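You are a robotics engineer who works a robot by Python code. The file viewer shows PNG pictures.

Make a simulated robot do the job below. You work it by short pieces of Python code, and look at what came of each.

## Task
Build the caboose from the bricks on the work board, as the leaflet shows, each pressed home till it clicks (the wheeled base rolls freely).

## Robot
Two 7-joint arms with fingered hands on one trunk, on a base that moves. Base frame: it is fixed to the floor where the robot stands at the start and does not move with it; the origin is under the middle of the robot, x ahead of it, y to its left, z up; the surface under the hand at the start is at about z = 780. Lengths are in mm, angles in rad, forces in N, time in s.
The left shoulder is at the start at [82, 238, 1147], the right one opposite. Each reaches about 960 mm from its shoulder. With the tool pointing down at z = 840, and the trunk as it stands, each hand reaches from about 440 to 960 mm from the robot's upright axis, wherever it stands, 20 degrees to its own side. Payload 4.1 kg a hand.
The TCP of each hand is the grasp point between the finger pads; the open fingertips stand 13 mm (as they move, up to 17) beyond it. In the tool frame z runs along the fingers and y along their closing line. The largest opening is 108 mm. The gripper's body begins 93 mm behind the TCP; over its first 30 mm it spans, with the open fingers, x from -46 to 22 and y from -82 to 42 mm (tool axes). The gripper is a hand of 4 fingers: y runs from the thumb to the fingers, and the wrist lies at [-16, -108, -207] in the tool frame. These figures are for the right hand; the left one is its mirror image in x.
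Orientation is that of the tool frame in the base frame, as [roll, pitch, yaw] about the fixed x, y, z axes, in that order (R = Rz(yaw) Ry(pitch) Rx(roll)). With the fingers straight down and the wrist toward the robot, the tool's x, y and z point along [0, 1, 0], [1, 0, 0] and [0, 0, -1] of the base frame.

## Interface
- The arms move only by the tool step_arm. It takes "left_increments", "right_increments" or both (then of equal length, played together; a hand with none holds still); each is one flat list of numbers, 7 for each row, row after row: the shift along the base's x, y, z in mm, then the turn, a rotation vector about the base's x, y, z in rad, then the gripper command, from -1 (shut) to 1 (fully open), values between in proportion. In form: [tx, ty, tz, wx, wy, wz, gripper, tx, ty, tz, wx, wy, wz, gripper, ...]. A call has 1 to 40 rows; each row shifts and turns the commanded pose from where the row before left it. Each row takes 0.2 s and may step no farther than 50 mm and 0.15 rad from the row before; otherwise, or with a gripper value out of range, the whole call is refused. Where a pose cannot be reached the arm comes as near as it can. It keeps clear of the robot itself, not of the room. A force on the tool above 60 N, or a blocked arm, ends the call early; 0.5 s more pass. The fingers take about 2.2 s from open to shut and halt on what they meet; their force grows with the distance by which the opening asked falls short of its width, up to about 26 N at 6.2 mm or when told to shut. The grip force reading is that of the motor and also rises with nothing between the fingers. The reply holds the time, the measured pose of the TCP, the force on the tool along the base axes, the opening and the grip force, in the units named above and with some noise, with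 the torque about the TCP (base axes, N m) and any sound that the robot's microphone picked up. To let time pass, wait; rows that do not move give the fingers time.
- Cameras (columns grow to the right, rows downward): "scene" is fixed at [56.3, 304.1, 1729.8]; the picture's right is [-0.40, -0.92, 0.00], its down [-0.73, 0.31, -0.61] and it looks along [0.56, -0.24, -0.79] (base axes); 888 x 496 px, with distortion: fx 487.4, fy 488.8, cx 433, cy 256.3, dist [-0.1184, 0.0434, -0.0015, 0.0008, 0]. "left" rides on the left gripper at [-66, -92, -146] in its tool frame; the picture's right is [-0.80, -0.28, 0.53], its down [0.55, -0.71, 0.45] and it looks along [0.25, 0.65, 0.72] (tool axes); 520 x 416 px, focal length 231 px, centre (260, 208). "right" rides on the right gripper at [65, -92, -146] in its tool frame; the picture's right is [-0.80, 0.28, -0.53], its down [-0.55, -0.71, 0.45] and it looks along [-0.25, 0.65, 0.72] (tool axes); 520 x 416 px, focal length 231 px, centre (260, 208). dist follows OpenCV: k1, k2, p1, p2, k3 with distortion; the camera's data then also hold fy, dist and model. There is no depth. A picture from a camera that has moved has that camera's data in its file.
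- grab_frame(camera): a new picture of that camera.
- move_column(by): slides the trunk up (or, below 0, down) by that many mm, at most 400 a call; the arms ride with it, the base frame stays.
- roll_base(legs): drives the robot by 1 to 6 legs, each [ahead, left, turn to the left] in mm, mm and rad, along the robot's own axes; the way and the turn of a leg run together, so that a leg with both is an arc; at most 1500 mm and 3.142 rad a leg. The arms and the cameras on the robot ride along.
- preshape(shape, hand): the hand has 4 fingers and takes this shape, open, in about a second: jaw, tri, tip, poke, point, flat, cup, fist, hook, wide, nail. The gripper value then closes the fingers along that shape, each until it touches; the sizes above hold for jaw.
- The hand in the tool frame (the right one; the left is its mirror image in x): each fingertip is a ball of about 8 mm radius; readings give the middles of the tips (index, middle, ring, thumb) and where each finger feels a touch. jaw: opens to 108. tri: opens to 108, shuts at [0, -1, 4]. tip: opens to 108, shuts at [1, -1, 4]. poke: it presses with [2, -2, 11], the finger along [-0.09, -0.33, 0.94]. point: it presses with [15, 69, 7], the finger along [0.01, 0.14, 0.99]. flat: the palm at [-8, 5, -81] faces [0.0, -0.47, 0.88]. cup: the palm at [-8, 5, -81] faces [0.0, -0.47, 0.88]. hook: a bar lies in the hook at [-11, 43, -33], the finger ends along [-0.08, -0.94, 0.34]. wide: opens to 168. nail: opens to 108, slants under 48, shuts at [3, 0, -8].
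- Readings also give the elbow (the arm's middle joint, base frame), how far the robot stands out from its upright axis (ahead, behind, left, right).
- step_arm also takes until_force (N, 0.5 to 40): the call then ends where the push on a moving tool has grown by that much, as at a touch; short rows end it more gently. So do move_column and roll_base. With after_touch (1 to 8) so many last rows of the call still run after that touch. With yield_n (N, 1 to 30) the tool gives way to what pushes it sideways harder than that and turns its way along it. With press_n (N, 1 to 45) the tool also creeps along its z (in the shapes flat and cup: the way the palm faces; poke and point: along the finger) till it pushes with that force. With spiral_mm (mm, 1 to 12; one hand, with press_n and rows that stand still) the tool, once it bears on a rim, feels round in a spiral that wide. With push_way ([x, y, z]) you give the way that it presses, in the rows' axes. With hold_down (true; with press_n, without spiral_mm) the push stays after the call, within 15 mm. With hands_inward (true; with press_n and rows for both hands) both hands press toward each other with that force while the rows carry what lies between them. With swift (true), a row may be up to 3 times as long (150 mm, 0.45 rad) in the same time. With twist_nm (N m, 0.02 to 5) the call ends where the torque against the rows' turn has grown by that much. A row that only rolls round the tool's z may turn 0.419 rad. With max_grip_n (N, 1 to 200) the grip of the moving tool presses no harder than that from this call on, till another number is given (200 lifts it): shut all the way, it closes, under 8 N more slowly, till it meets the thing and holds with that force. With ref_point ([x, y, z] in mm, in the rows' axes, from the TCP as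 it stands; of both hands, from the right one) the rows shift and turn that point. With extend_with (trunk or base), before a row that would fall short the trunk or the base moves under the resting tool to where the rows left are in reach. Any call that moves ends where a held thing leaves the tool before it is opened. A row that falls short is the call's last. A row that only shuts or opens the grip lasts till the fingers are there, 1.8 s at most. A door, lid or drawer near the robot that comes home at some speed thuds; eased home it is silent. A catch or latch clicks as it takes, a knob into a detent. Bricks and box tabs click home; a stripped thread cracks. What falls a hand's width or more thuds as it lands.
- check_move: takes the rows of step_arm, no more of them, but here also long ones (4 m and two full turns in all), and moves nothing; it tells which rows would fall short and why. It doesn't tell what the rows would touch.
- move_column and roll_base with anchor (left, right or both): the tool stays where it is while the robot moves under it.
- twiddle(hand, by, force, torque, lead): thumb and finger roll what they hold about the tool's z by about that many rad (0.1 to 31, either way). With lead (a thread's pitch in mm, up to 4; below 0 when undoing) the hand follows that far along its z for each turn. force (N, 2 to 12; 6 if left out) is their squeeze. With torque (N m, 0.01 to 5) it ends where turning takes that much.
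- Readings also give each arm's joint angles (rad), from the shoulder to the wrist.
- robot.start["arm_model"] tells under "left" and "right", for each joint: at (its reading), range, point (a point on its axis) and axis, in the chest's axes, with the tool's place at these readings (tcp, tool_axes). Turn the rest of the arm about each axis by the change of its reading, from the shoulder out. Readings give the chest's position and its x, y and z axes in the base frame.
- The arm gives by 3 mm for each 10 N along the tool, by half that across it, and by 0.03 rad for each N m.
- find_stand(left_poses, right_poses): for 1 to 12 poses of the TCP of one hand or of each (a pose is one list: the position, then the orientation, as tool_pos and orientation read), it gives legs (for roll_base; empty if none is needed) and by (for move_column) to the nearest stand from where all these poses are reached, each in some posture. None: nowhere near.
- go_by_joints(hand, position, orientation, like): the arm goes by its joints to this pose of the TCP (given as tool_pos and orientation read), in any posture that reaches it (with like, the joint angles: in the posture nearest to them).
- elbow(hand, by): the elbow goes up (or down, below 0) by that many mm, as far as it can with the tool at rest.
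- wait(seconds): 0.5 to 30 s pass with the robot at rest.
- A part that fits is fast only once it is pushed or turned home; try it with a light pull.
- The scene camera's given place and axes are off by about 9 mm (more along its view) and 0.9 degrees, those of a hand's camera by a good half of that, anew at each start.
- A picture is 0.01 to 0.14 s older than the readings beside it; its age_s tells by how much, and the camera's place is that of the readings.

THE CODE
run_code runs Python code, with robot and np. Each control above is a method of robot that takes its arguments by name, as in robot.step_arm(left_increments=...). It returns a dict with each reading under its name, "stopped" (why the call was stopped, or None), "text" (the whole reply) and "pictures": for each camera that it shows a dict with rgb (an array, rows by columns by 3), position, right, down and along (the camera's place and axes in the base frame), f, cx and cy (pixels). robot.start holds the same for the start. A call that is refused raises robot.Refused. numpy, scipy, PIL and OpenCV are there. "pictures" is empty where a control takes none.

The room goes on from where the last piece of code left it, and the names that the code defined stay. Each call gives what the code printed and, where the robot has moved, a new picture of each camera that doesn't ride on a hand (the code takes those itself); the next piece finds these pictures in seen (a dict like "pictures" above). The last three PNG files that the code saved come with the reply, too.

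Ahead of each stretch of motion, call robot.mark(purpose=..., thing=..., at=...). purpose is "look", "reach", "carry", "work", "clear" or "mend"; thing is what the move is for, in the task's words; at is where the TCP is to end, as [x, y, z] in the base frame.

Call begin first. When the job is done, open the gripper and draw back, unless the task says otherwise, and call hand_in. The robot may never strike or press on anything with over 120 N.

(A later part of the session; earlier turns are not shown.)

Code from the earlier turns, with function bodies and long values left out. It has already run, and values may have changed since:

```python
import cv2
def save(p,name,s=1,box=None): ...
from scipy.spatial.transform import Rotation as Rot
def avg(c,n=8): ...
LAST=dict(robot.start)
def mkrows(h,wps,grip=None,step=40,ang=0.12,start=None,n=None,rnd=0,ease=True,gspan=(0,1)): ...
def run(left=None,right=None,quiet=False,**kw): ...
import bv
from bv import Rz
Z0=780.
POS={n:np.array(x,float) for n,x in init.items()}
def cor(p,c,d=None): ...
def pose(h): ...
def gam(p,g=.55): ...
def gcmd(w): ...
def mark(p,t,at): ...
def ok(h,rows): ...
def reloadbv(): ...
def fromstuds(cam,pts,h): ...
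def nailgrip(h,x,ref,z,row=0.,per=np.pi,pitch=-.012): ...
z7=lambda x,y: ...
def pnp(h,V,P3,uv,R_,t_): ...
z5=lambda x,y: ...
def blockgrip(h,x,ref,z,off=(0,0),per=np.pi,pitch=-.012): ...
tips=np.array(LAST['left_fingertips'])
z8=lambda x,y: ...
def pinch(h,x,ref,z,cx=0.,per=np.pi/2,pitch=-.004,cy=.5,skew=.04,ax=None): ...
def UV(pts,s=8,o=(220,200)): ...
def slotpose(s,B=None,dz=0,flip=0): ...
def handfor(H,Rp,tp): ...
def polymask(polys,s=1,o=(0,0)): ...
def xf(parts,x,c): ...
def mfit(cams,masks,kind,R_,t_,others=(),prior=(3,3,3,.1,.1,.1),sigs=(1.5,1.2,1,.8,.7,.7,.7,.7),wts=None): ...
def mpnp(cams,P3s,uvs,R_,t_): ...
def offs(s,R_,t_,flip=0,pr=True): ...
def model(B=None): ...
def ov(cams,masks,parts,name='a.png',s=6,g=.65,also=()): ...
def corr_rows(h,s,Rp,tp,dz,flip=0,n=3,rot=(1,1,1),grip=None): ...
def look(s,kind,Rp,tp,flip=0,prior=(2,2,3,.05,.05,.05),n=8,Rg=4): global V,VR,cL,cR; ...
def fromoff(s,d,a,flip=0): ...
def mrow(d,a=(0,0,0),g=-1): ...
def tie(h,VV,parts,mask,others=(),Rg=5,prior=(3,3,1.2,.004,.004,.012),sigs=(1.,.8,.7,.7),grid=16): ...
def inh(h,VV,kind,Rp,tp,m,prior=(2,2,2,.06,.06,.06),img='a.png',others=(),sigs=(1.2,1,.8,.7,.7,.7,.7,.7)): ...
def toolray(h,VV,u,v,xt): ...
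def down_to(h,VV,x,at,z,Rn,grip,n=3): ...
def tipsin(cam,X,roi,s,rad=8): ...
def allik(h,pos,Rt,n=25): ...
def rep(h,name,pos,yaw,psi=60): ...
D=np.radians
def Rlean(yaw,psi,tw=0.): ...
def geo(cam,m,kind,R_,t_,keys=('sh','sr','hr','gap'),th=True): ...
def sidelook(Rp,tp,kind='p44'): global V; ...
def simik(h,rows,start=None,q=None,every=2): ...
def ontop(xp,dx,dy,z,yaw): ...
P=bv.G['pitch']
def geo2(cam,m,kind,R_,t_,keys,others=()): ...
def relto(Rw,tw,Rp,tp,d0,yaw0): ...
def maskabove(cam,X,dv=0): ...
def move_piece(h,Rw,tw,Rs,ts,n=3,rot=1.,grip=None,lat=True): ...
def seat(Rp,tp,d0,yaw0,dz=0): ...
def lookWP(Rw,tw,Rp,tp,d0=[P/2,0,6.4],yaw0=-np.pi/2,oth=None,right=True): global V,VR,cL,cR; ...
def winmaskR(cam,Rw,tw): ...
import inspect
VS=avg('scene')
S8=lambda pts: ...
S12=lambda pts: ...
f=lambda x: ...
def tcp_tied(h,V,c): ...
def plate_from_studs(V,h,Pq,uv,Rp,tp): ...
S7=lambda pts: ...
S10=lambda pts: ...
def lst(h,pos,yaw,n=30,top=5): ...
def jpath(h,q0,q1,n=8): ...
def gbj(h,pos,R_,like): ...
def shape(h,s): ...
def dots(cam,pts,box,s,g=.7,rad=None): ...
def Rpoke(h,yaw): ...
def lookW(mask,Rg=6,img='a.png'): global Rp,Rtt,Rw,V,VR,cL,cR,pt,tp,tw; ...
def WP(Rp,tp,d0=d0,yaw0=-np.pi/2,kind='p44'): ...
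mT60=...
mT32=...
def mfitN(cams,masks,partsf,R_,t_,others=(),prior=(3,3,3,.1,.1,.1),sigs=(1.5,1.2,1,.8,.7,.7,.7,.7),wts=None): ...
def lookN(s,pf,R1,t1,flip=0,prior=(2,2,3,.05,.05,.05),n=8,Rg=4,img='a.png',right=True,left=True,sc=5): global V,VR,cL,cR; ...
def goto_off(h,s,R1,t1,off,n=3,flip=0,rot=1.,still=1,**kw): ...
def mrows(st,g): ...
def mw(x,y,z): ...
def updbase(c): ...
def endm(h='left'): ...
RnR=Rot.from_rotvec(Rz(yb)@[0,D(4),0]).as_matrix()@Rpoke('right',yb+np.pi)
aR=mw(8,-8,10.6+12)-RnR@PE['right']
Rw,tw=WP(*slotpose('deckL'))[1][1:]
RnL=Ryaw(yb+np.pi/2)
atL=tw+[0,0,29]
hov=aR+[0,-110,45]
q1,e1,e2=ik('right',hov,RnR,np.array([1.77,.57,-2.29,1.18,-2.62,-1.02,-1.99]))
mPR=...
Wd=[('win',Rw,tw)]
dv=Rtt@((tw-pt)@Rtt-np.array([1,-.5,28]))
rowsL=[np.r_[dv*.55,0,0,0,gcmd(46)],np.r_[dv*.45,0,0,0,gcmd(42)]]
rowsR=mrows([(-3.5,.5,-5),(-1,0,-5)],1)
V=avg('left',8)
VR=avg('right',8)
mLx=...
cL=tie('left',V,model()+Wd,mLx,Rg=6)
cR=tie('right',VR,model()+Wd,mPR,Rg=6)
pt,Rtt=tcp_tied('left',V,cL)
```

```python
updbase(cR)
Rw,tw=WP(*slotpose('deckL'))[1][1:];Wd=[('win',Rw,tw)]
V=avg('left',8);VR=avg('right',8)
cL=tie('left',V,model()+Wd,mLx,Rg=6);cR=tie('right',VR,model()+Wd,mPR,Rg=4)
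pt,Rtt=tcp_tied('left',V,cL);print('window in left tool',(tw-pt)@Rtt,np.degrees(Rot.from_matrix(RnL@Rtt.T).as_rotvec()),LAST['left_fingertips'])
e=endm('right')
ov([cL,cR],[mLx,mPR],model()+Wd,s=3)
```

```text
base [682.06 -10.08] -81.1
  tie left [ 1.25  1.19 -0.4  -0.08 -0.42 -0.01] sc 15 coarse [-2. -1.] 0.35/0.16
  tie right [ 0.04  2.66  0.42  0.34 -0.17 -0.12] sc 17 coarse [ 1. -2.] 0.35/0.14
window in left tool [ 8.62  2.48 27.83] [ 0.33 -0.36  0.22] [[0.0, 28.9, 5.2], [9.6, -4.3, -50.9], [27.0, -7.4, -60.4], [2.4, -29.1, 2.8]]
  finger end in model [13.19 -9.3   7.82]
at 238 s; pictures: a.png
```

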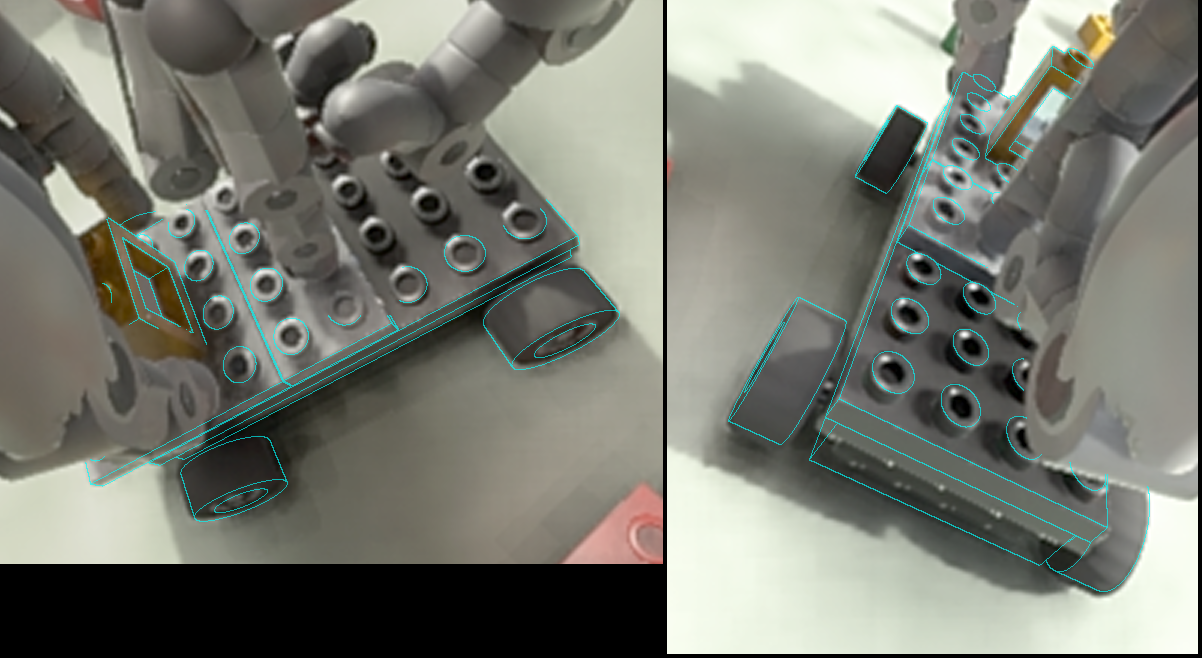

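```python
dv=Rtt@((tw-pt)@Rtt-np.array([.8,0,27.8]))
mark('work','window, pulled off the deck',pt+dv+[0,0,25])
r=run(left=[np.r_[dv*.6,0,0,0,gcmd(44)],np.r_[dv*.4,0,0,0,gcmd(41)],[0,0,0,0,0,0,-1],[0,0,0,0,0,0,-1]],max_grip_n=14)
print(LAST['left_fingertips'],LAST['right_wrist_force'])
V=avg('left',4);save(gam(V,.7),'a.png',4,(200,150,440,350))
```

```text
t 240.7 stopped: stopped in row 4 (left hand): the held thing left the tool; the commanded pose is now the measured one
  left pos [676.6, 29.1, 856.3] ori [-3.141, 0.009, 1.723] F [0.2, -0.3, 0.9] T [-0.02, -0.01, -0.01] w 6.1 gf 0.1
   left_mean force : [-0.45, 1.2, 0.67]
   right_mean force : [-2.12, -1.66, 29.69]
   right_still pressing with : 30
   right_touch : [[2.3, 0.1, 6.7], None, None, None]
   left joints allow a turn about the tool's z of : [4.538, -1.222]
   heard : pop
   stopped in row 4 (left hand) : the held thing left the tool; the commanded pose is now the measured one
[[-1.1, 9.2, 3.6], [9.6, -4.3, -50.9], [27.0, -7.4, -60.4], [-0.9, -10.7, 2.6]] [-2.0, 0.2, 28.4]
at 241 s; pictures: scene, a.png
```

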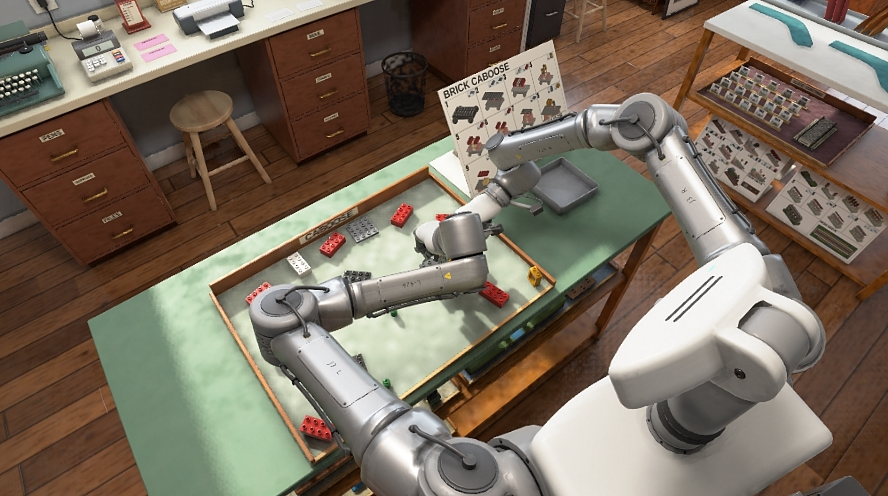

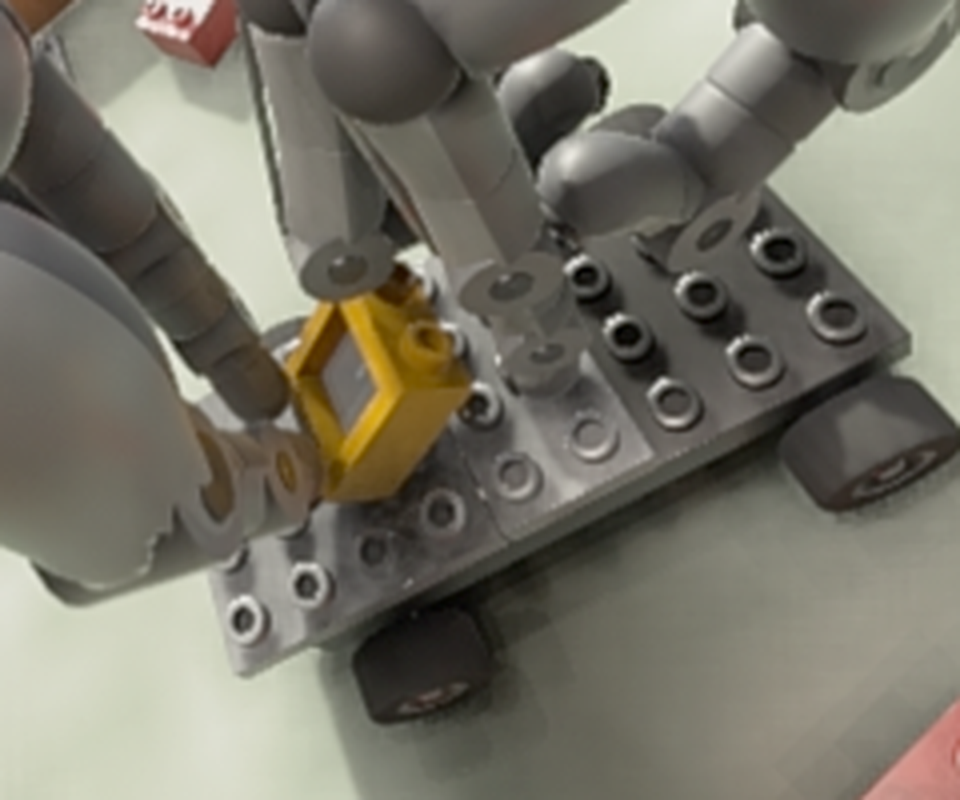

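```python
V=avg('left',8);VR=avg('right',8)
save(gam(V,.6),'a.png',9,(235,195,345,300));save(gam(VR,.6),'b.png',8,(200,160,320,300))
print(LAST['right_fingertips'],LAST['right_tool_pos'])
```

```text
[[1.9, 1.4, 3.1], [-10.8, -3.6, -50.8], [-27.2, -7.4, -59.1], [6.6, -3.1, -43.8]] [678.6, -27.1, 841.4]
at 241 s; pictures: a.png, b.png
```

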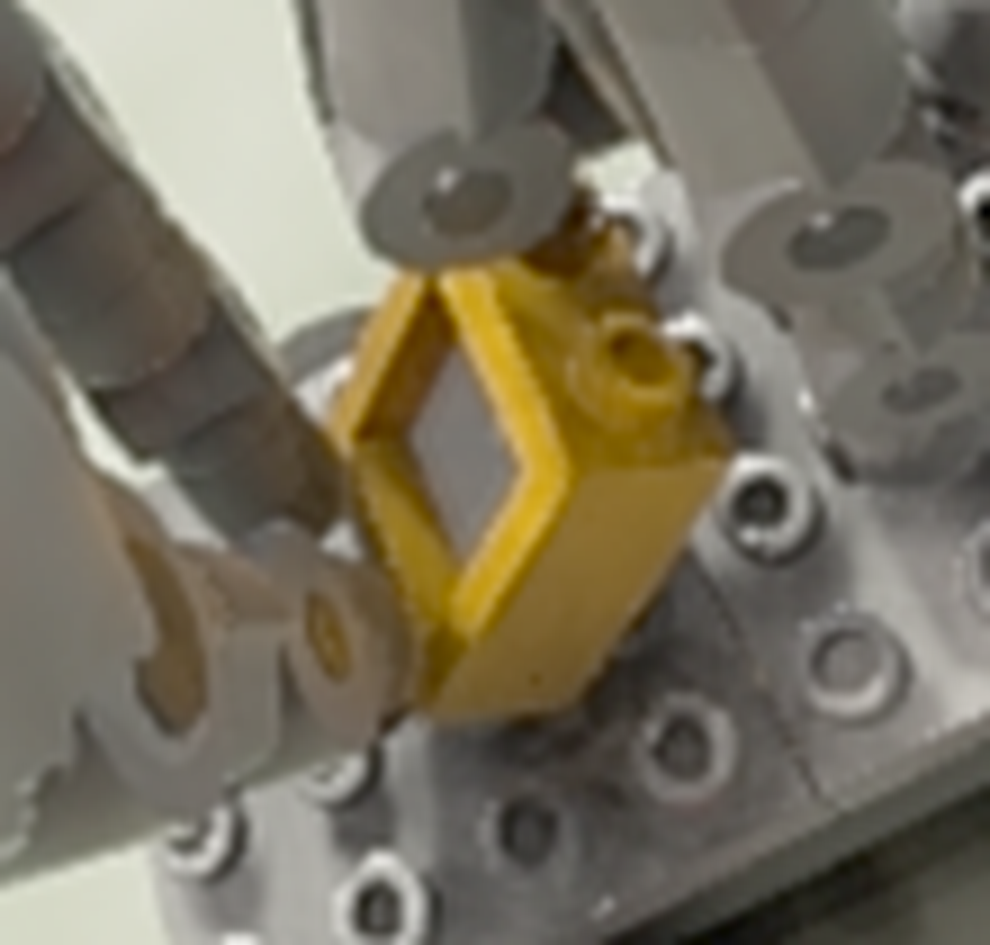

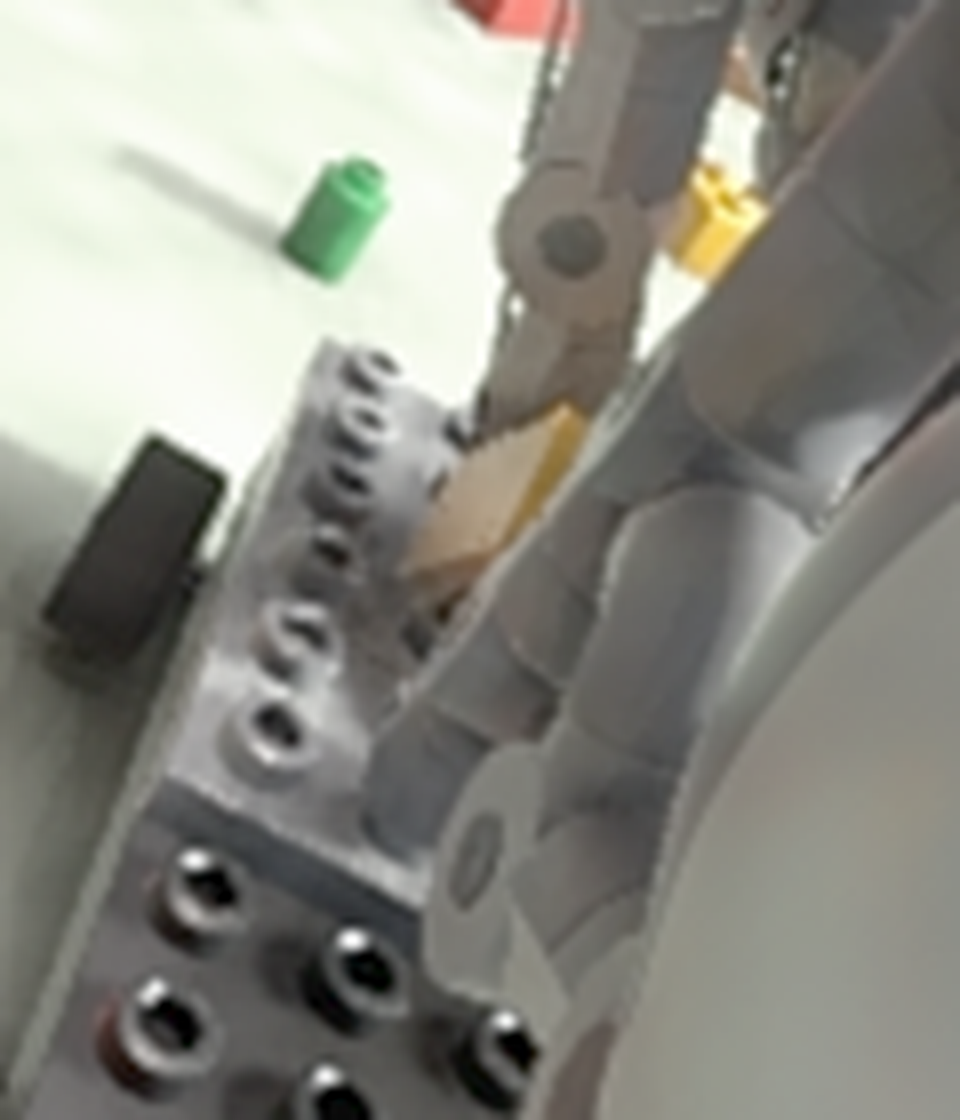

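```python
S9=lambda pts:UV(pts,9,(235,195))
mX=polymask([[(0,0),(900,0),(990,0),(990,500),(830,480),(720,260),(690,180),(590,170),(560,250),(420,270),(350,230),(340,460),(330,540),(415,610),(410,720),(200,810),(0,890)]],9,(235,195));mX[:, :237]=1;mX[:197,:]=1;mX[:235,340:400]=1
Rw1=Rot.from_rotvec(Rz(POS['base'][2])@[0,D(35),0]).as_matrix()@Rw
cL=tie('left',V,model(),mX,others=[('win',Rw1,tw+[0,0,5])],Rg=6);cR=tie('right',VR,model(),mPR,others=[('win',Rw1,tw+[0,0,5])],Rg=4)
# window frame: +x is the near end, +y is model +x
Rw1,tw1=mpnp([cL],[[(15.8,-7.8,38.4),(15.8,7.8,38.4),(15.8,-7.8,0),(15.8,7.8,0),(8,0,42.6),(-15.8,-7.8,0)]],[S9([(572,470),(733,455),(430,718),(570,712),(635,348),(330,425)])],Rw1,tw+[0,0,5])
Rw1,tw1=mfit([cL,cR],[mX,mPR],'win',Rw1,tw1,others=model(),sigs=(1,.8,.7,.7,.7))
Bm=Rz(POS['base'][2]);tm=lambda X:(np.array(X)-mw(0,0,0))@Rz(POS['base'][2])
print('bottom centre',tm(tw1),'rot',np.degrees(Rot.from_matrix(Rw1@Rw.T).as_rotvec()@Bm))
print(tm(np.array([(15.8,7.8,0),(-15.8,7.8,0),(15.8,-7.8,0),(15.8,7.8,38.4),(-15.8,7.8,38.4),(-15.8,-7.8,38.4),(0,0,19)])@Rw1.T+tw1))
pt,Rtt=tcp_tied('left',V,cL);print('left tips',tm(np.array(LAST['left_fingertips'])@Rtt.T+pt));e=endm('right')
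ov([cL,cR],[mX,mPR],[('win',Rw1,tw1)],also=model(),s=7)
```

```text
tie left [ 1.35 -6.68  0.72 -0.17 -0.39  0.02] sc 17 coarse [ 6. -4.] 0.21/0.09
  tie right [-2.    4.78 -1.81 -0.45 -0.2  -0.64] sc 22 coarse [-2. -4.] 0.15/0.14
  pnp res 1.09
  mfit d [ 0.26  1.7  -1.04  1.81 -1.73  2.49] sd [0.14 0.16 0.18 0.29 0.3  0.25] sc [13, 20] last 0.3
bottom centre [-38.91   3.31   8.71] rot [-0.61 48.25 -0.09]
[[-33.67 -12.53   3.05]
 [-33.76  19.06   2.73]
 [-44.06 -12.45  14.68]
 [ -5.02 -12.2   28.61]
 [ -5.11  19.4   28.29]
 [-15.5   19.49  39.93]
 [-24.73   3.47  21.36]]
left tips [[-44.1    9.89  31.67]
 [-55.08  -3.28  86.19]
 [-72.53  -6.3   95.63]
 [-44.34 -10.    32.78]]
  finger end in model [16.1  -7.95  9.51]
at 241 s; pictures: a.png
```

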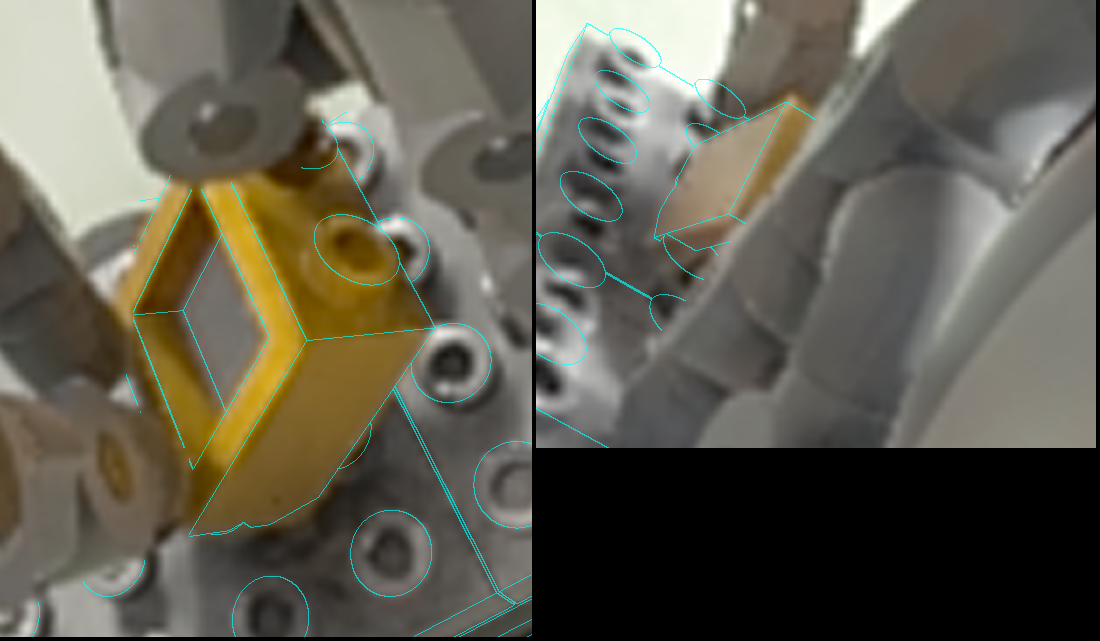

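```python
POS['base'][:2]+=[1.3,-8.5]
Rw,tw=WP(*slotpose('deckL'))[1][1:]
cL=tie('left',V,model(),mX,others=[('win',Rw1,tw1+[1.3,-8.5,0])],Rg=5);cR=tie('right',VR,model(),mPR,others=[('win',Rw1,tw1+[1.3,-8.5,0])],Rg=6)
Rw1,tw1=mpnp([cL],[[(15.8,-7.8,38.4),(15.8,7.8,38.4),(15.8,-7.8,0),(15.8,7.8,0),(8,0,42.6),(-15.8,-7.8,0)]],[S9([(572,470),(733,455),(430,718),(570,712),(635,348),(330,425)])],Rw1,tw+[0,0,5])
print('pnp',tm(tw1),np.degrees(Rot.from_matrix(Rw1@Rw.T).as_rotvec()@Bm))
Rw1,tw1=mfit([cL,cR],[mX,mPR],'win',Rw1,tw1,others=model(),sigs=(1.2,1,.8,.7,.7,.7))
print('bottom centre',tm(tw1),'rot',np.degrees(Rot.from_matrix(Rw1@Rw.T).as_rotvec()@Bm))
print(tm(np.array([(15.8,7.8,0),(-15.8,7.8,0),(15.8,-7.8,0),(15.8,7.8,38.4),(-15.8,7.8,38.4),(-15.8,-7.8,38.4),(0,0,19)])@Rw1.T+tw1))
pt,Rtt=tcp_tied('left',V,cL);print('left tips',tm(np.array(LAST['left_fingertips'])@Rtt.T+pt));e=endm('right')
ov([cL,cR],[mX,mPR],[('win',Rw1,tw1)],also=model(),s=7)
```

```text
tie left [ 0.1   1.79  0.71 -0.28 -0.53 -0.04] sc 17 coarse [-2.  0.] 0.32/0.17
  tie right [-1.57  6.33 -0.69 -0.33 -0.02 -0.13] sc 24 coarse [ 0. -5.] 0.25/0.14
  pnp res 1.09
pnp [-37.29   2.73   9.8 ] [-1.56 46.86 -3.26]
  mfit d [-1.33  0.58  1.77  1.31 -1.47  1.8 ] sd [0.16 0.16 0.16 0.28 0.32 0.24] sc [13, 15] last 0.12
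bottom centre [-38.07   1.51  11.57] rot [-0.77 47.93 -0.88]
[[-32.97 -14.43   6.06]
 [-32.71  17.16   5.49]
 [-43.43 -14.14  17.64]
 [ -4.47 -14.2   31.79]
 [ -4.21  17.39  31.22]
 [-14.66  17.68  42.8 ]
 [-23.96   1.62  24.3 ]]
left tips [[-44.08   9.87  31.72]
 [-54.93  -3.21  86.3 ]
 [-72.35  -6.23  95.78]
 [-44.3  -10.02  32.87]]
  finger end in model [ 8.87 -8.91  8.49]
at 241 s; pictures: a.png
```

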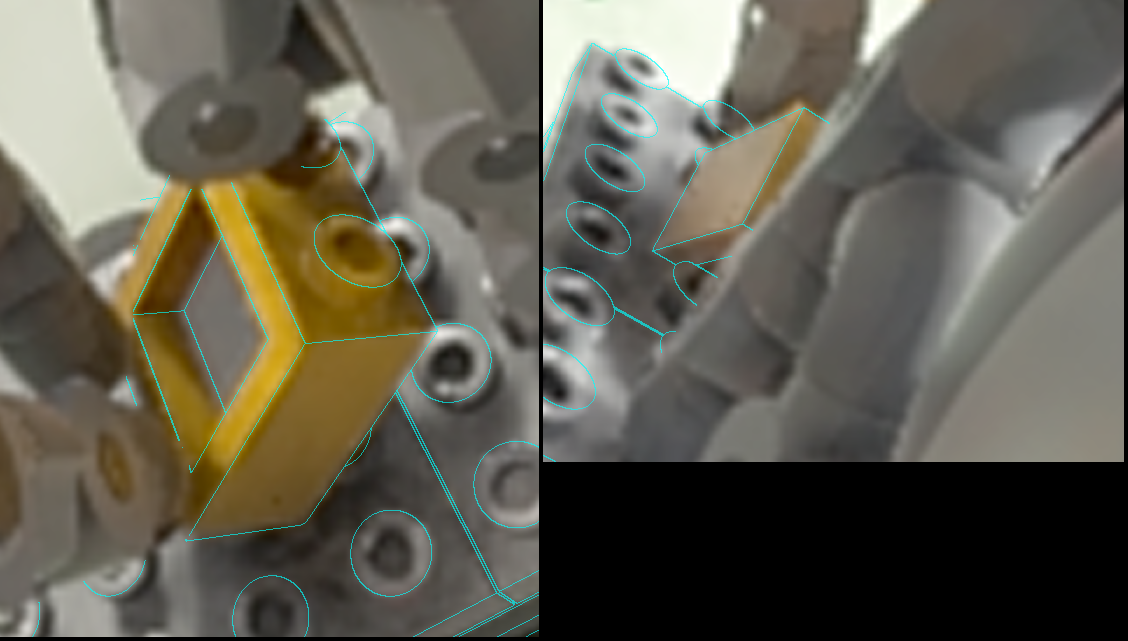

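```python
updbase(cL);Rw1,tw1=Rw1,tw1+[0.1,1.8,0]
pR,RtR=pose('right')
rowsR=mkrows('right',[(pR+[0,-3,16],RtR),(hov,RnR)],n=6,start=(pR+[0,0,-15],RtR),grip=1)
rowsR[:2,:2]=0;rowsR[0,2]=14;rowsR[1,2]=14;rowsR[2:,:3]=np.outer([.2,.33,.3,.17],hov-(pR+[0,0,13]))
rowsL=np.zeros((6,7));rowsL[:,6]=[gcmd(6),gcmd(14),gcmd(28),gcmd(42),gcmd(52),gcmd(52)];rowsL[:2,2]=[7,5]
print(rowsR[:,:3].round(1).tolist())
mark('mend','window leaning on the deck',tw1+[0,0,30])
r=run(left=rowsL,right=rowsR)
parkR=(np.array([613,-289,919.]),Rot.from_euler('xyz',[3.019,-.126,1.866]).as_matrix(),np.array([0.721,1.511,-0.749,2.053,-1.878,0.764,-2.538]))
mark('clear','right hand, back to its viewing place',parkR[0])
r=gbj('right',*parkR)
V=avg('left',8);VR=avg('right',8)
save(gam(V,.7),'a.png',2);save(gam(VR,.7),'b.png',6,(0,30,200,190))
```

```text
base [683.46 -16.79] -81.2
[[0.0, 0.0, 14.0], [0.0, 0.0, 14.0], [0.5, -23.0, 9.3], [0.8, -38.0, 15.4], [0.7, -34.5, 14.0], [0.4, -19.6, 7.9]]
t 242.7 stopped: None
  left pos [677.5, 28.5, 869.0] ori [-3.139, 0.009, 1.723] F [0.3, 0.2, -0.2] T [-0.03, 0.02, -0.02] w 40.9 gf 0.1
  right pos [679.2, -141.1, 904.9] ori [2.744, -0.09, -2.969] F [-0.1, -0.2, 0.4] T [-0.02, 0.02, -0.01] w 0.0 gf 0.1
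   left joints allow a turn about the tool's z of : [4.538, -1.222]
   right joints allow a turn about the tool's z of : [1.571, -1.047]
t 246.1 stopped: None
  right pos [614.6, -290.8, 918.1] ori [3.016, -0.13, 1.866] F [-0.4, -0.1, -0.9] T [0.0, -0.01, -0.03] w 0.0 gf 0.0
  q [0.717, 1.511, -0.742, 2.051, -1.869, 0.764, -2.543]
at 246 s; pictures: scene, a.png, b.png
```

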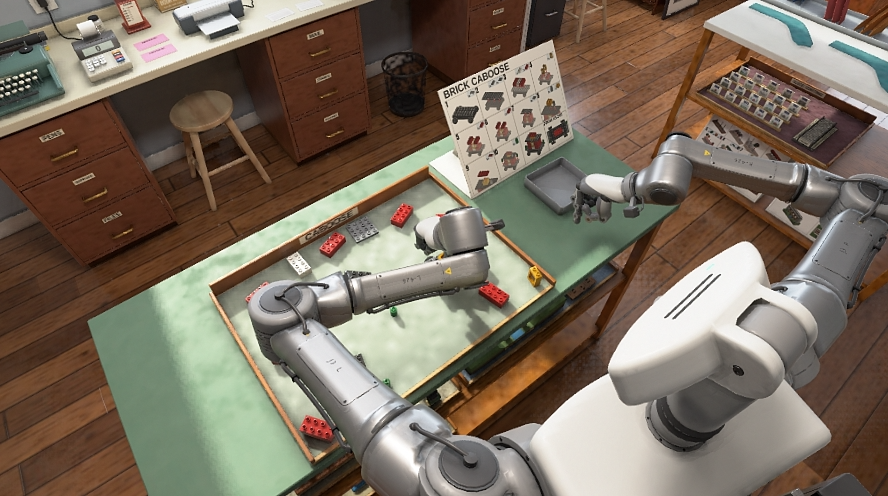

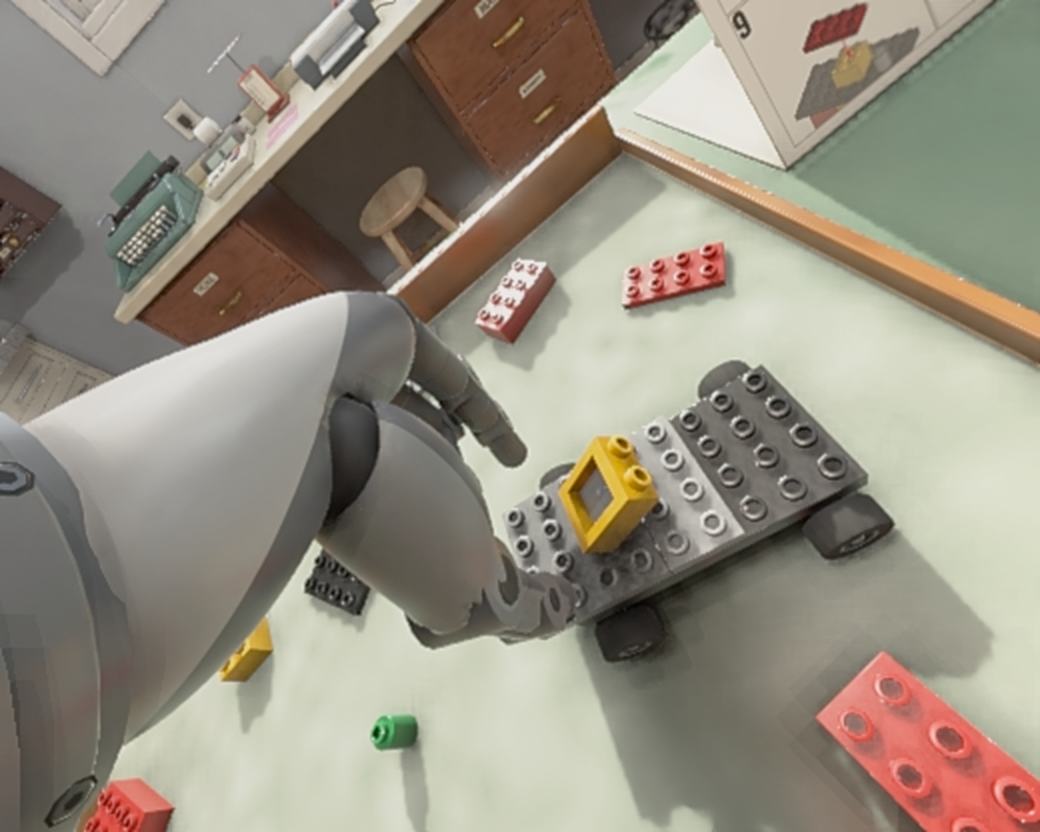

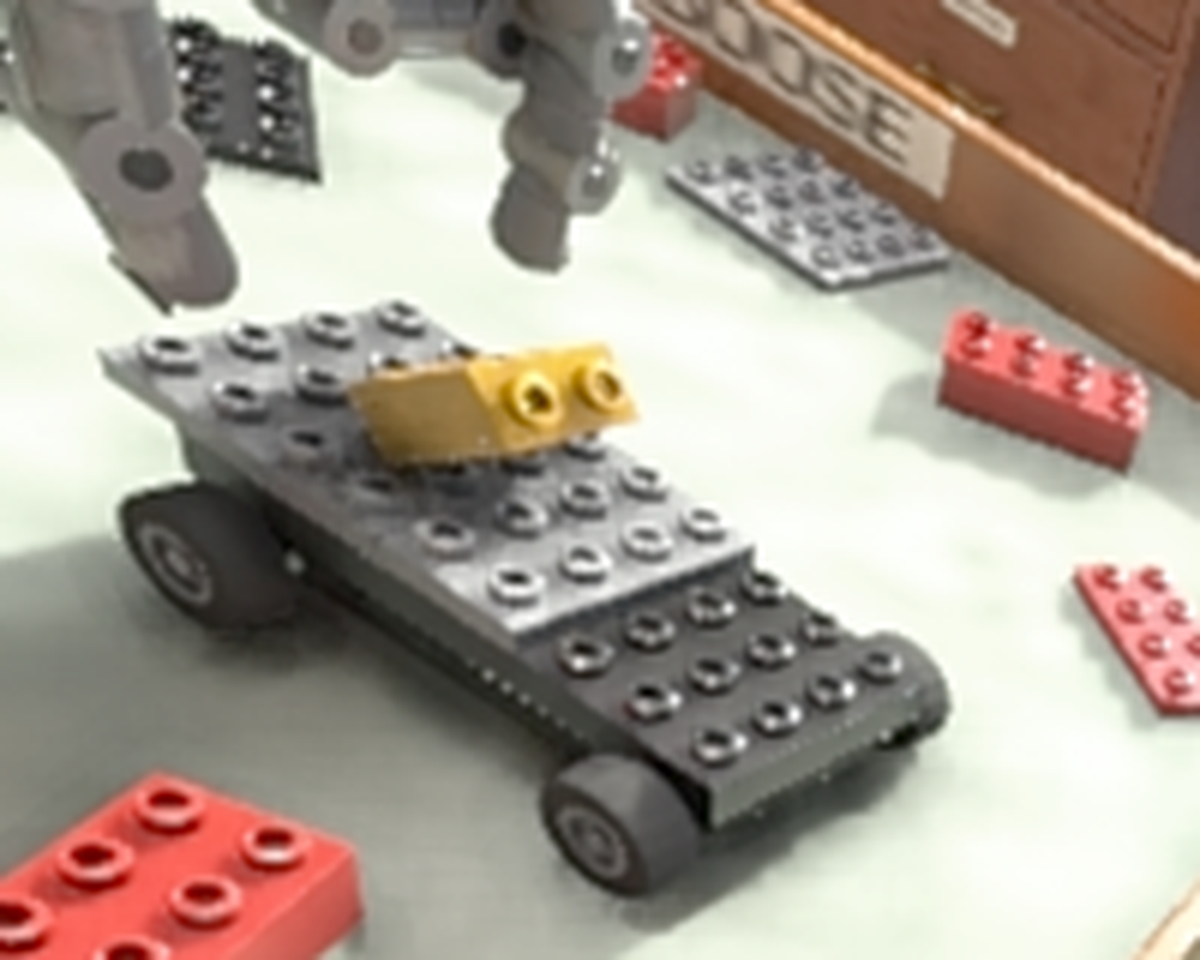

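```python
mT50=polymask([[(0,420),(330,290),(420,300),(480,360),(532,455),(505,475),(495,500),(510,560),(582,585),(575,640),(420,655),(320,560),(130,740),(90,832),(0,832)]],2)
mR=polymask([[(0,0),(680,0),(620,220),(570,285),(480,270),(240,320),(150,320),(0,120)]],6,(0,30));mR[:31]=1
cL=tie('left',V,model(),mT50,others=[('win',Rw1,tw1)],Rg=6);cR=tie('right',VR,model(),mR,others=[('win',Rw1,tw1)],Rg=6)
Rw1,tw1=mfit([cL,cR],[mT50,mR],'win',Rw1,tw1,others=model())
print('bottom centre',tm(tw1),'rot',np.degrees(Rot.from_matrix(Rw1@Rw.T).as_rotvec()@Bm))
ov([cL,cR],[mT50,mR],[('win',Rw1,tw1)],also=model(),s=6)
print([k for k in dir(bv) if not k.startswith('_')])
def onz(cam,uv,z):
    uv=np.atleast_2d(np.array(uv,float));d=np.array(cam['along'])+((uv[:,:1]-cam['cx'])*cam['right']+(uv[:,1:]-cam['cy'])*cam['down'])/cam['f'];return cam['position']+d*((z-cam['position'][2])/d[:,2:])
w=onz(cL,UV([(622,152),(428,322)],2,(0,0)),Z0);print('wall foot',w)
w=onz(cR,UV([(700,88),(1200,405)],6,(0,30)),Z0);print('wall foot',w)
for z in (830,835,840,845): print(z,onz(cL,UV([(604,108),(398,290)],2,(0,0)),z)[:,:2].round().tolist())
print('g1 corners',onz(cR,UV([(665,172),(835,280),(950,252)],6,(0,30)),Z0+6.4))
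```

```text
tie left [-0.14 -5.31 -0.65 -0.17  0.17  0.06] sc 21 coarse [ 6. -2.] 0.36/0.13
  tie right [ 1.53 -2.88  0.73  0.43  0.22  0.25] sc 24 coarse [3. 1.] 0.47/0.19
  mfit d [ 0.06 -0.16  0.89  4.8   0.43  0.22] sd [0.14 0.08 0.12 0.18 0.25 0.17] sc [19, 24] last 0.25
bottom centre [-37.91   1.53  12.46] rot [-0.61 52.74 -0.5 ]
['G', 'KIND', 'Rot', 'Rz', 'View', 'bounds', 'coarse', 'corners', 'cv2', 'fit', 'height', 'np', 'overlay', 'prims', 'proj', 'roi_of', 'tile']
wall foot [[999.08 -79.75 788.98]
 [942.17 138.45 788.98]]
wall foot [[915.43 239.79 788.98]
 [970.54  37.57 788.98]]
830 [[997.0, -80.0], [947.0, 137.0]]
835 [[986.0, -79.0], [937.0, 132.0]]
840 [[976.0, -78.0], [928.0, 128.0]]
845 [[965.0, -77.0], [919.0, 123.0]]
g1 corners [[851.69 175.4  795.38]
 [866.73 115.41 795.38]
 [928.42 128.31 795.38]]
at 246 s; pictures: a.png
```

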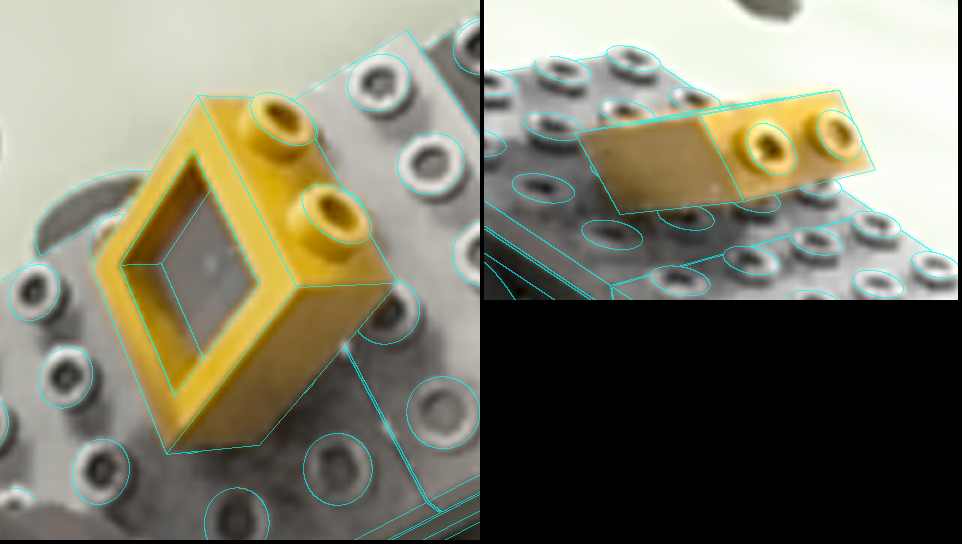

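```python
updbase(cL);x_,cc_=cL['tie'];tw1=tw1+np.r_[x_[:2],0]
yb=POS['base'][2];Bm=Rz(yb)
def leaned(Rw_,rel):
    """left tool across the window's end faces; rel = lean of the window's top toward tool -x"""
    R0_=np.c_[-Rw_[:,1],-Rw_[:,0],-Rw_[:,2]]
    return Rot.from_rotvec(R0_[:,1]*-rel).as_matrix()@R0_
Rg_=leaned(Rw1,D(45));print(np.linalg.det(Rg_),(Rg_.T@Bm).round(2))
at=tw1+Rw1@[0,0,23]-Rg_@[.6,-.3,3.3];print(at,tm(at))
rows=mkrows('left',[(at+[0,0,7],Rg_)],n=3);print(ok('left',rows));st,q=simik('left',rows,every=0)
Hw=(Rg_.T@Rw1,(tw1-at)@Rg_)
Rp,tp=Rz(D(-77)),np.array([890,152,Z0-.4]);d1=[-P/2,0,6.4]
Rs,ts=seat(Rp,tp,d1,-np.pi/2,dz=15);a,Ra=handfor(Hw,Rs,ts);print(a,Ra.round(2))
rows2=mkrows('left',[(at+[0,0,35],Rg_),(a+[-30,0,25],Ra),(a,Ra)],start=(at,Rg_),rnd=1,step=30);simik('left',rows2,start=(at,Rg_),q=q,every=3)
```

```text
base [683.33 -22.1 ] -81.1
1.0000000000000004 [[-0.99  0.01  0.13]
 [ 0.    1.   -0.01]
 [-0.13 -0.01 -0.99]]
[682.44  -3.45 851.05] [-18.56   2.01  29.57]
True
  end q [ 1.32  0.51 -1.42  1.93  0.75 -1.72  1.77] margin 0.28 max step 0.07
[888.07 161.68 835.73] [[-0.16  0.97  0.16]
 [ 0.69  0.22 -0.69]
 [-0.71 -0.   -0.71]]
0 [ 1.33  0.52 -1.41  1.93  0.77 -1.73  1.77] 0.0 el [ 527.  308. 1089.]
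3 [ 1.22  0.71 -1.3   1.95  0.69 -1.46  1.75] 0.0 el [ 500.  385. 1078.]
6 [ 1.04  0.86 -1.17  1.84  0.63 -1.02  1.72] 0.0 el [ 453.  451. 1047.]
9 [ 0.91  0.88 -1.06  1.59  0.73 -0.56  1.64] 0.0 el [ 426.  470. 1018.]
11 [ 0.95  0.82 -1.11  1.42  0.83 -0.47  1.54] 0.0 el [ 443.  449. 1017.]
  end q [ 0.95  0.82 -1.11  1.42  0.83 -0.47  1.54] margin 1.09 max step 0.15
at 246 s; pictures: scene
```

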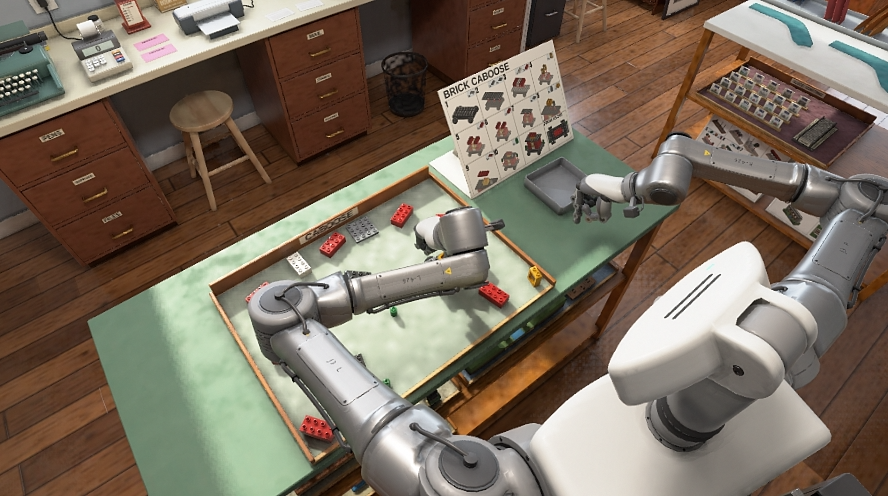

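```python
mark('mend','window leaning on the deck',at)
rows=mkrows('left',[(at+[0,0,5],Rg_)],n=3,grip=gcmd(50));rows=np.vstack([rows,np.r_[np.zeros(6),gcmd(50)]])
r=run(left=rows);print(LAST['left_fingertips'])
V=avg('left',8);VR=avg('right',8)
mR=polymask([[(0,0),(760,0),(760,330),(620,350),(470,350),(430,440),(300,440),(0,120)]],6,(0,30));mR[:31]=1
cL=tie('left',V,model()+[('win',Rw1,tw1)],mT50,Rg=6);cR=tie('right',VR,model(),mR,others=[('win',Rw1,tw1)],Rg=6)
pt,Rtt=tcp_tied('left',V,cL);tips=np.array(LAST['left_fingertips'])[[0,3]]@Rtt.T+pt;print('tips in window frame',(tips-tw1)@Rw1)
save(bv.tile([dots(cL,list(tips),(225,205,335,315),6,rad=[8,8]),dots(cR,list(tips),(30,50,140,140),7,rad=[8,8])]),'a.png')
```

```text
t 247.1 stopped: None
  left pos [683.0, -3.0, 856.9] ori [-3.126, -0.134, 1.726] F [0.0, 0.0, -0.3] T [0.01, -0.02, 0.0] w 49.5 gf 0.2
   left joints allow a turn about the tool's z of : [4.363, -1.396]
[[0.2, 34.3, 6.3], [9.6, -4.3, -50.9], [27.7, -8.5, -60.3], [2.8, -33.0, 3.6]]
Traceback (most recent call last):
  File "code202", line 6, in <module>
    cL=tie('left',V,model()+[('win',Rw1,tw1)],mT50,Rg=6);cR=tie('right',VR,model(),mR,others=[('win',Rw1,tw1)],Rg=6)
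  File "code100", line 12, in tie
    d,s1,s2=bv.coarse(cam,parts,others,mask,Rg);x[:2]=shift3(cam,c,d)[:2]
                                                      ~~~~~~^^^^^^^^^
  File "code50", line 6, in shift3
    u=bv.proj(cam,X)[0]+duv;return onz(cam,u[0],u[1],X[2])-X
                                   ~~~^^^^^^^^^^^^^^^^^^^^
TypeError: onz() takes 3 positional arguments but 4 were given
at 247 s; pictures: scene
```

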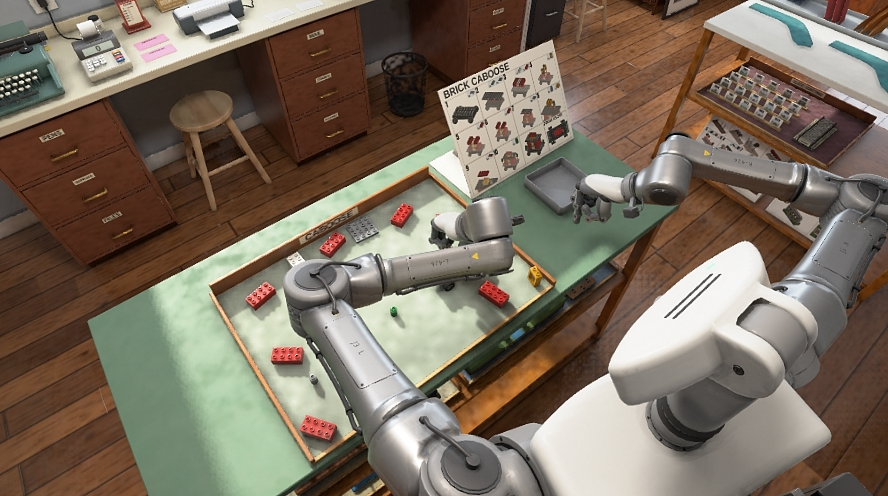

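```python
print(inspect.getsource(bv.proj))
onzv=onz
def onz(cam,u,v,z):
    if cam.get('dist') is not None and np.any(cam.get('dist')):
        K=np.array([[cam['f'],0,cam['cx']],[0,cam.get('fy',cam['f']),cam['cy']],[0,0,1]]);x,y=cv2.undistortPoints(np.array([[[u,v]]],float),K,np.array(cam['dist'],float))[0,0]
    else: x,y=(u-cam['cx'])/cam['f'],(v-cam['cy'])/cam['f']
    d=np.array(cam['along'])+x*np.array(cam['right'])+y*np.array(cam['down']);return np.array(cam['position'])+d*(z-cam['position'][2])/d[2]
cL=tie('left',V,model()+[('win',Rw1,tw1)],mT50,Rg=6);cR=tie('right',VR,model(),mR,others=[('win',Rw1,tw1)],Rg=6)
pt,Rtt=tcp_tied('left',V,cL);tips=np.array(LAST['left_fingertips'])[[0,3]]@Rtt.T+pt;print('tips in window frame',(tips-tw1)@Rw1)
save(bv.tile([dots(cL,list(tips),(225,205,335,315),6,rad=[8,8]),dots(cR,list(tips),(30,50,140,140),7,rad=[8,8])]),'a.png')
```

```text
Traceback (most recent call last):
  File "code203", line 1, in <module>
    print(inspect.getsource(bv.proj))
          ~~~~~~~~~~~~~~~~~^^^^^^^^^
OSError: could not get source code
at 247 s; pictures: none, as the robot has not moved
```

```python
onzv=onz
def onz(cam,u,v,z):
    if cam.get('dist') is not None and np.any(cam.get('dist')):
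        K=np.array([[cam['f'],0,cam['cx']],[0,cam.get('fy',cam['f']),cam['cy']],[0,0,1]]);x,y=cv2.undistortPoints(np.array([[[u,v]]],float),K,np.array(cam['dist'],float))[0,0]
    else: x,y=(u-cam['cx'])/cam['f'],(v-cam['cy'])/cam['f']
    d=np.array(cam['along'])+x*np.array(cam['right'])+y*np.array(cam['down']);return np.array(cam['position'])+d*(z-cam['position'][2])/d[2]
cs=cor(VS,'scene');X=np.array([500,400,800.]);print(onz(cs,*bv.proj(cs,X)[0],800))
cL=tie('left',V,model()+[('win',Rw1,tw1)],mT50,Rg=6);cR=tie('right',VR,model(),mR,others=[('win',Rw1,tw1)],Rg=6)
pt,Rtt=tcp_tied('left',V,cL);tips=np.array(LAST['left_fingertips'])[[0,3]]@Rtt.T+pt;print('tips in window frame',(tips-tw1)@Rw1)
save(bv.tile([dots(cL,list(tips),(225,205,335,315),6,rad=[8,8]),dots(cR,list(tips),(30,50,140,140),7,rad=[8,8])]),'a.png')
```

```text
[500. 400. 800.]
  tie left [ 1.44  1.52 -0.84  0.08 -0.14  0.04] sc 18 coarse [-2. -1.] 0.41/0.21
  tie right [0.96 1.91 0.36 0.38 0.2  0.25] sc 20 coarse [ 0. -1.] 0.45/0.18
tips in window frame [[-33.79  -2.61  25.63]
 [ 33.5   -6.37  26.07]]
at 247 s; pictures: a.png
```

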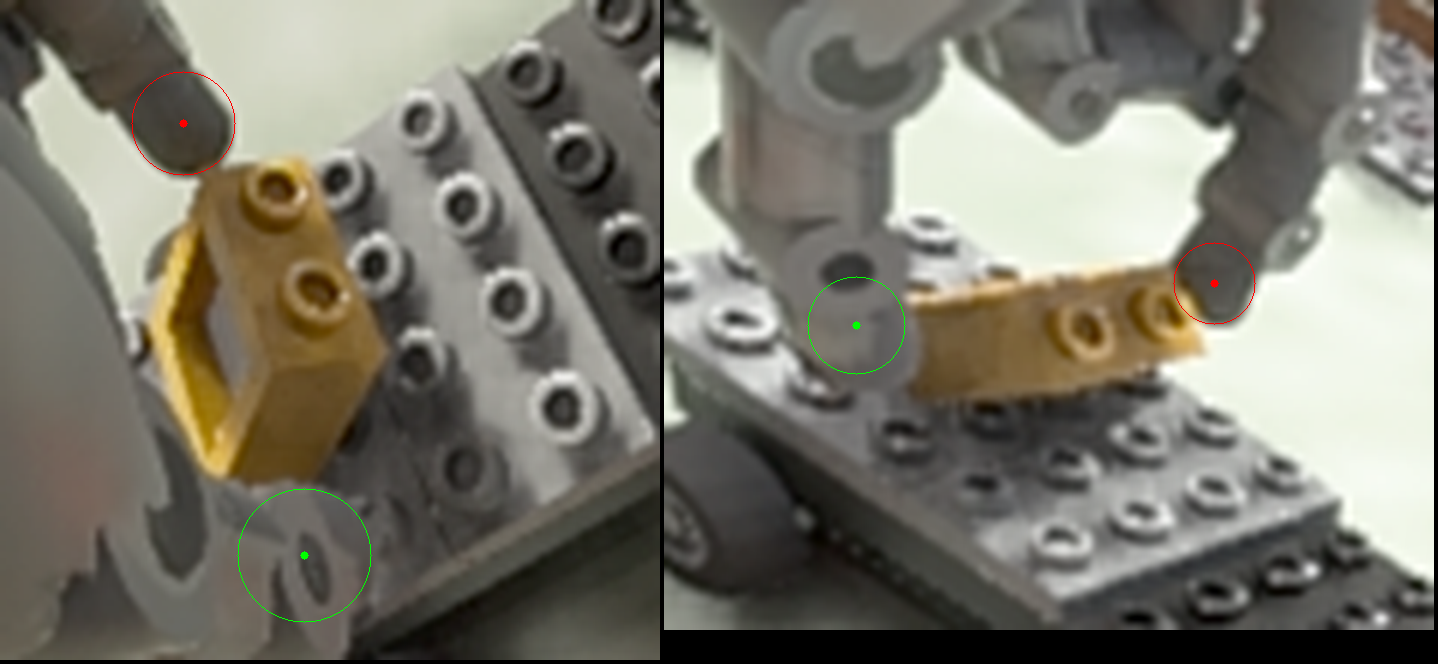

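```python
dv=Rw1@[0,4.6,-4.4]
r=run(left=[np.r_[dv*.6,0,0,0,gcmd(44)],np.r_[dv*.4,0,0,0,gcmd(39)],[0,0,0,0,0,0,-1],[0,0,0,0,0,0,-1]],max_grip_n=6)
print(LAST['left_fingertips'])
V=avg('left',8);VR=avg('right',8)
save(bv.tile([dots(V,[],(225,205,335,315),6),dots(VR,[],(30,50,140,140),7)]),'a.png')
```

```text
t 249.7 stopped: None
  left pos [683.5, 0.4, 850.5] ori [-3.128, -0.134, 1.726] F [-0.5, -1.0, 0.8] T [-0.04, -0.01, -0.02] w 30.0 gf 6.3
   left_mean force : [-0.23, -0.09, 0.15]
   left_touch : [[-0.5, 15.8, 4.1], None, None, [1.0, -16.4, 3.1]]
   right_mean force : [0.1, 0.21, 0.18]
   left joints allow a turn about the tool's z of : [4.363, -1.396]
[[-0.6, 21.2, 4.4], [8.9, -4.4, -62.3], [26.8, -6.2, -70.4], [0.5, -22.2, 3.3]]
at 250 s; pictures: scene, a.png
```

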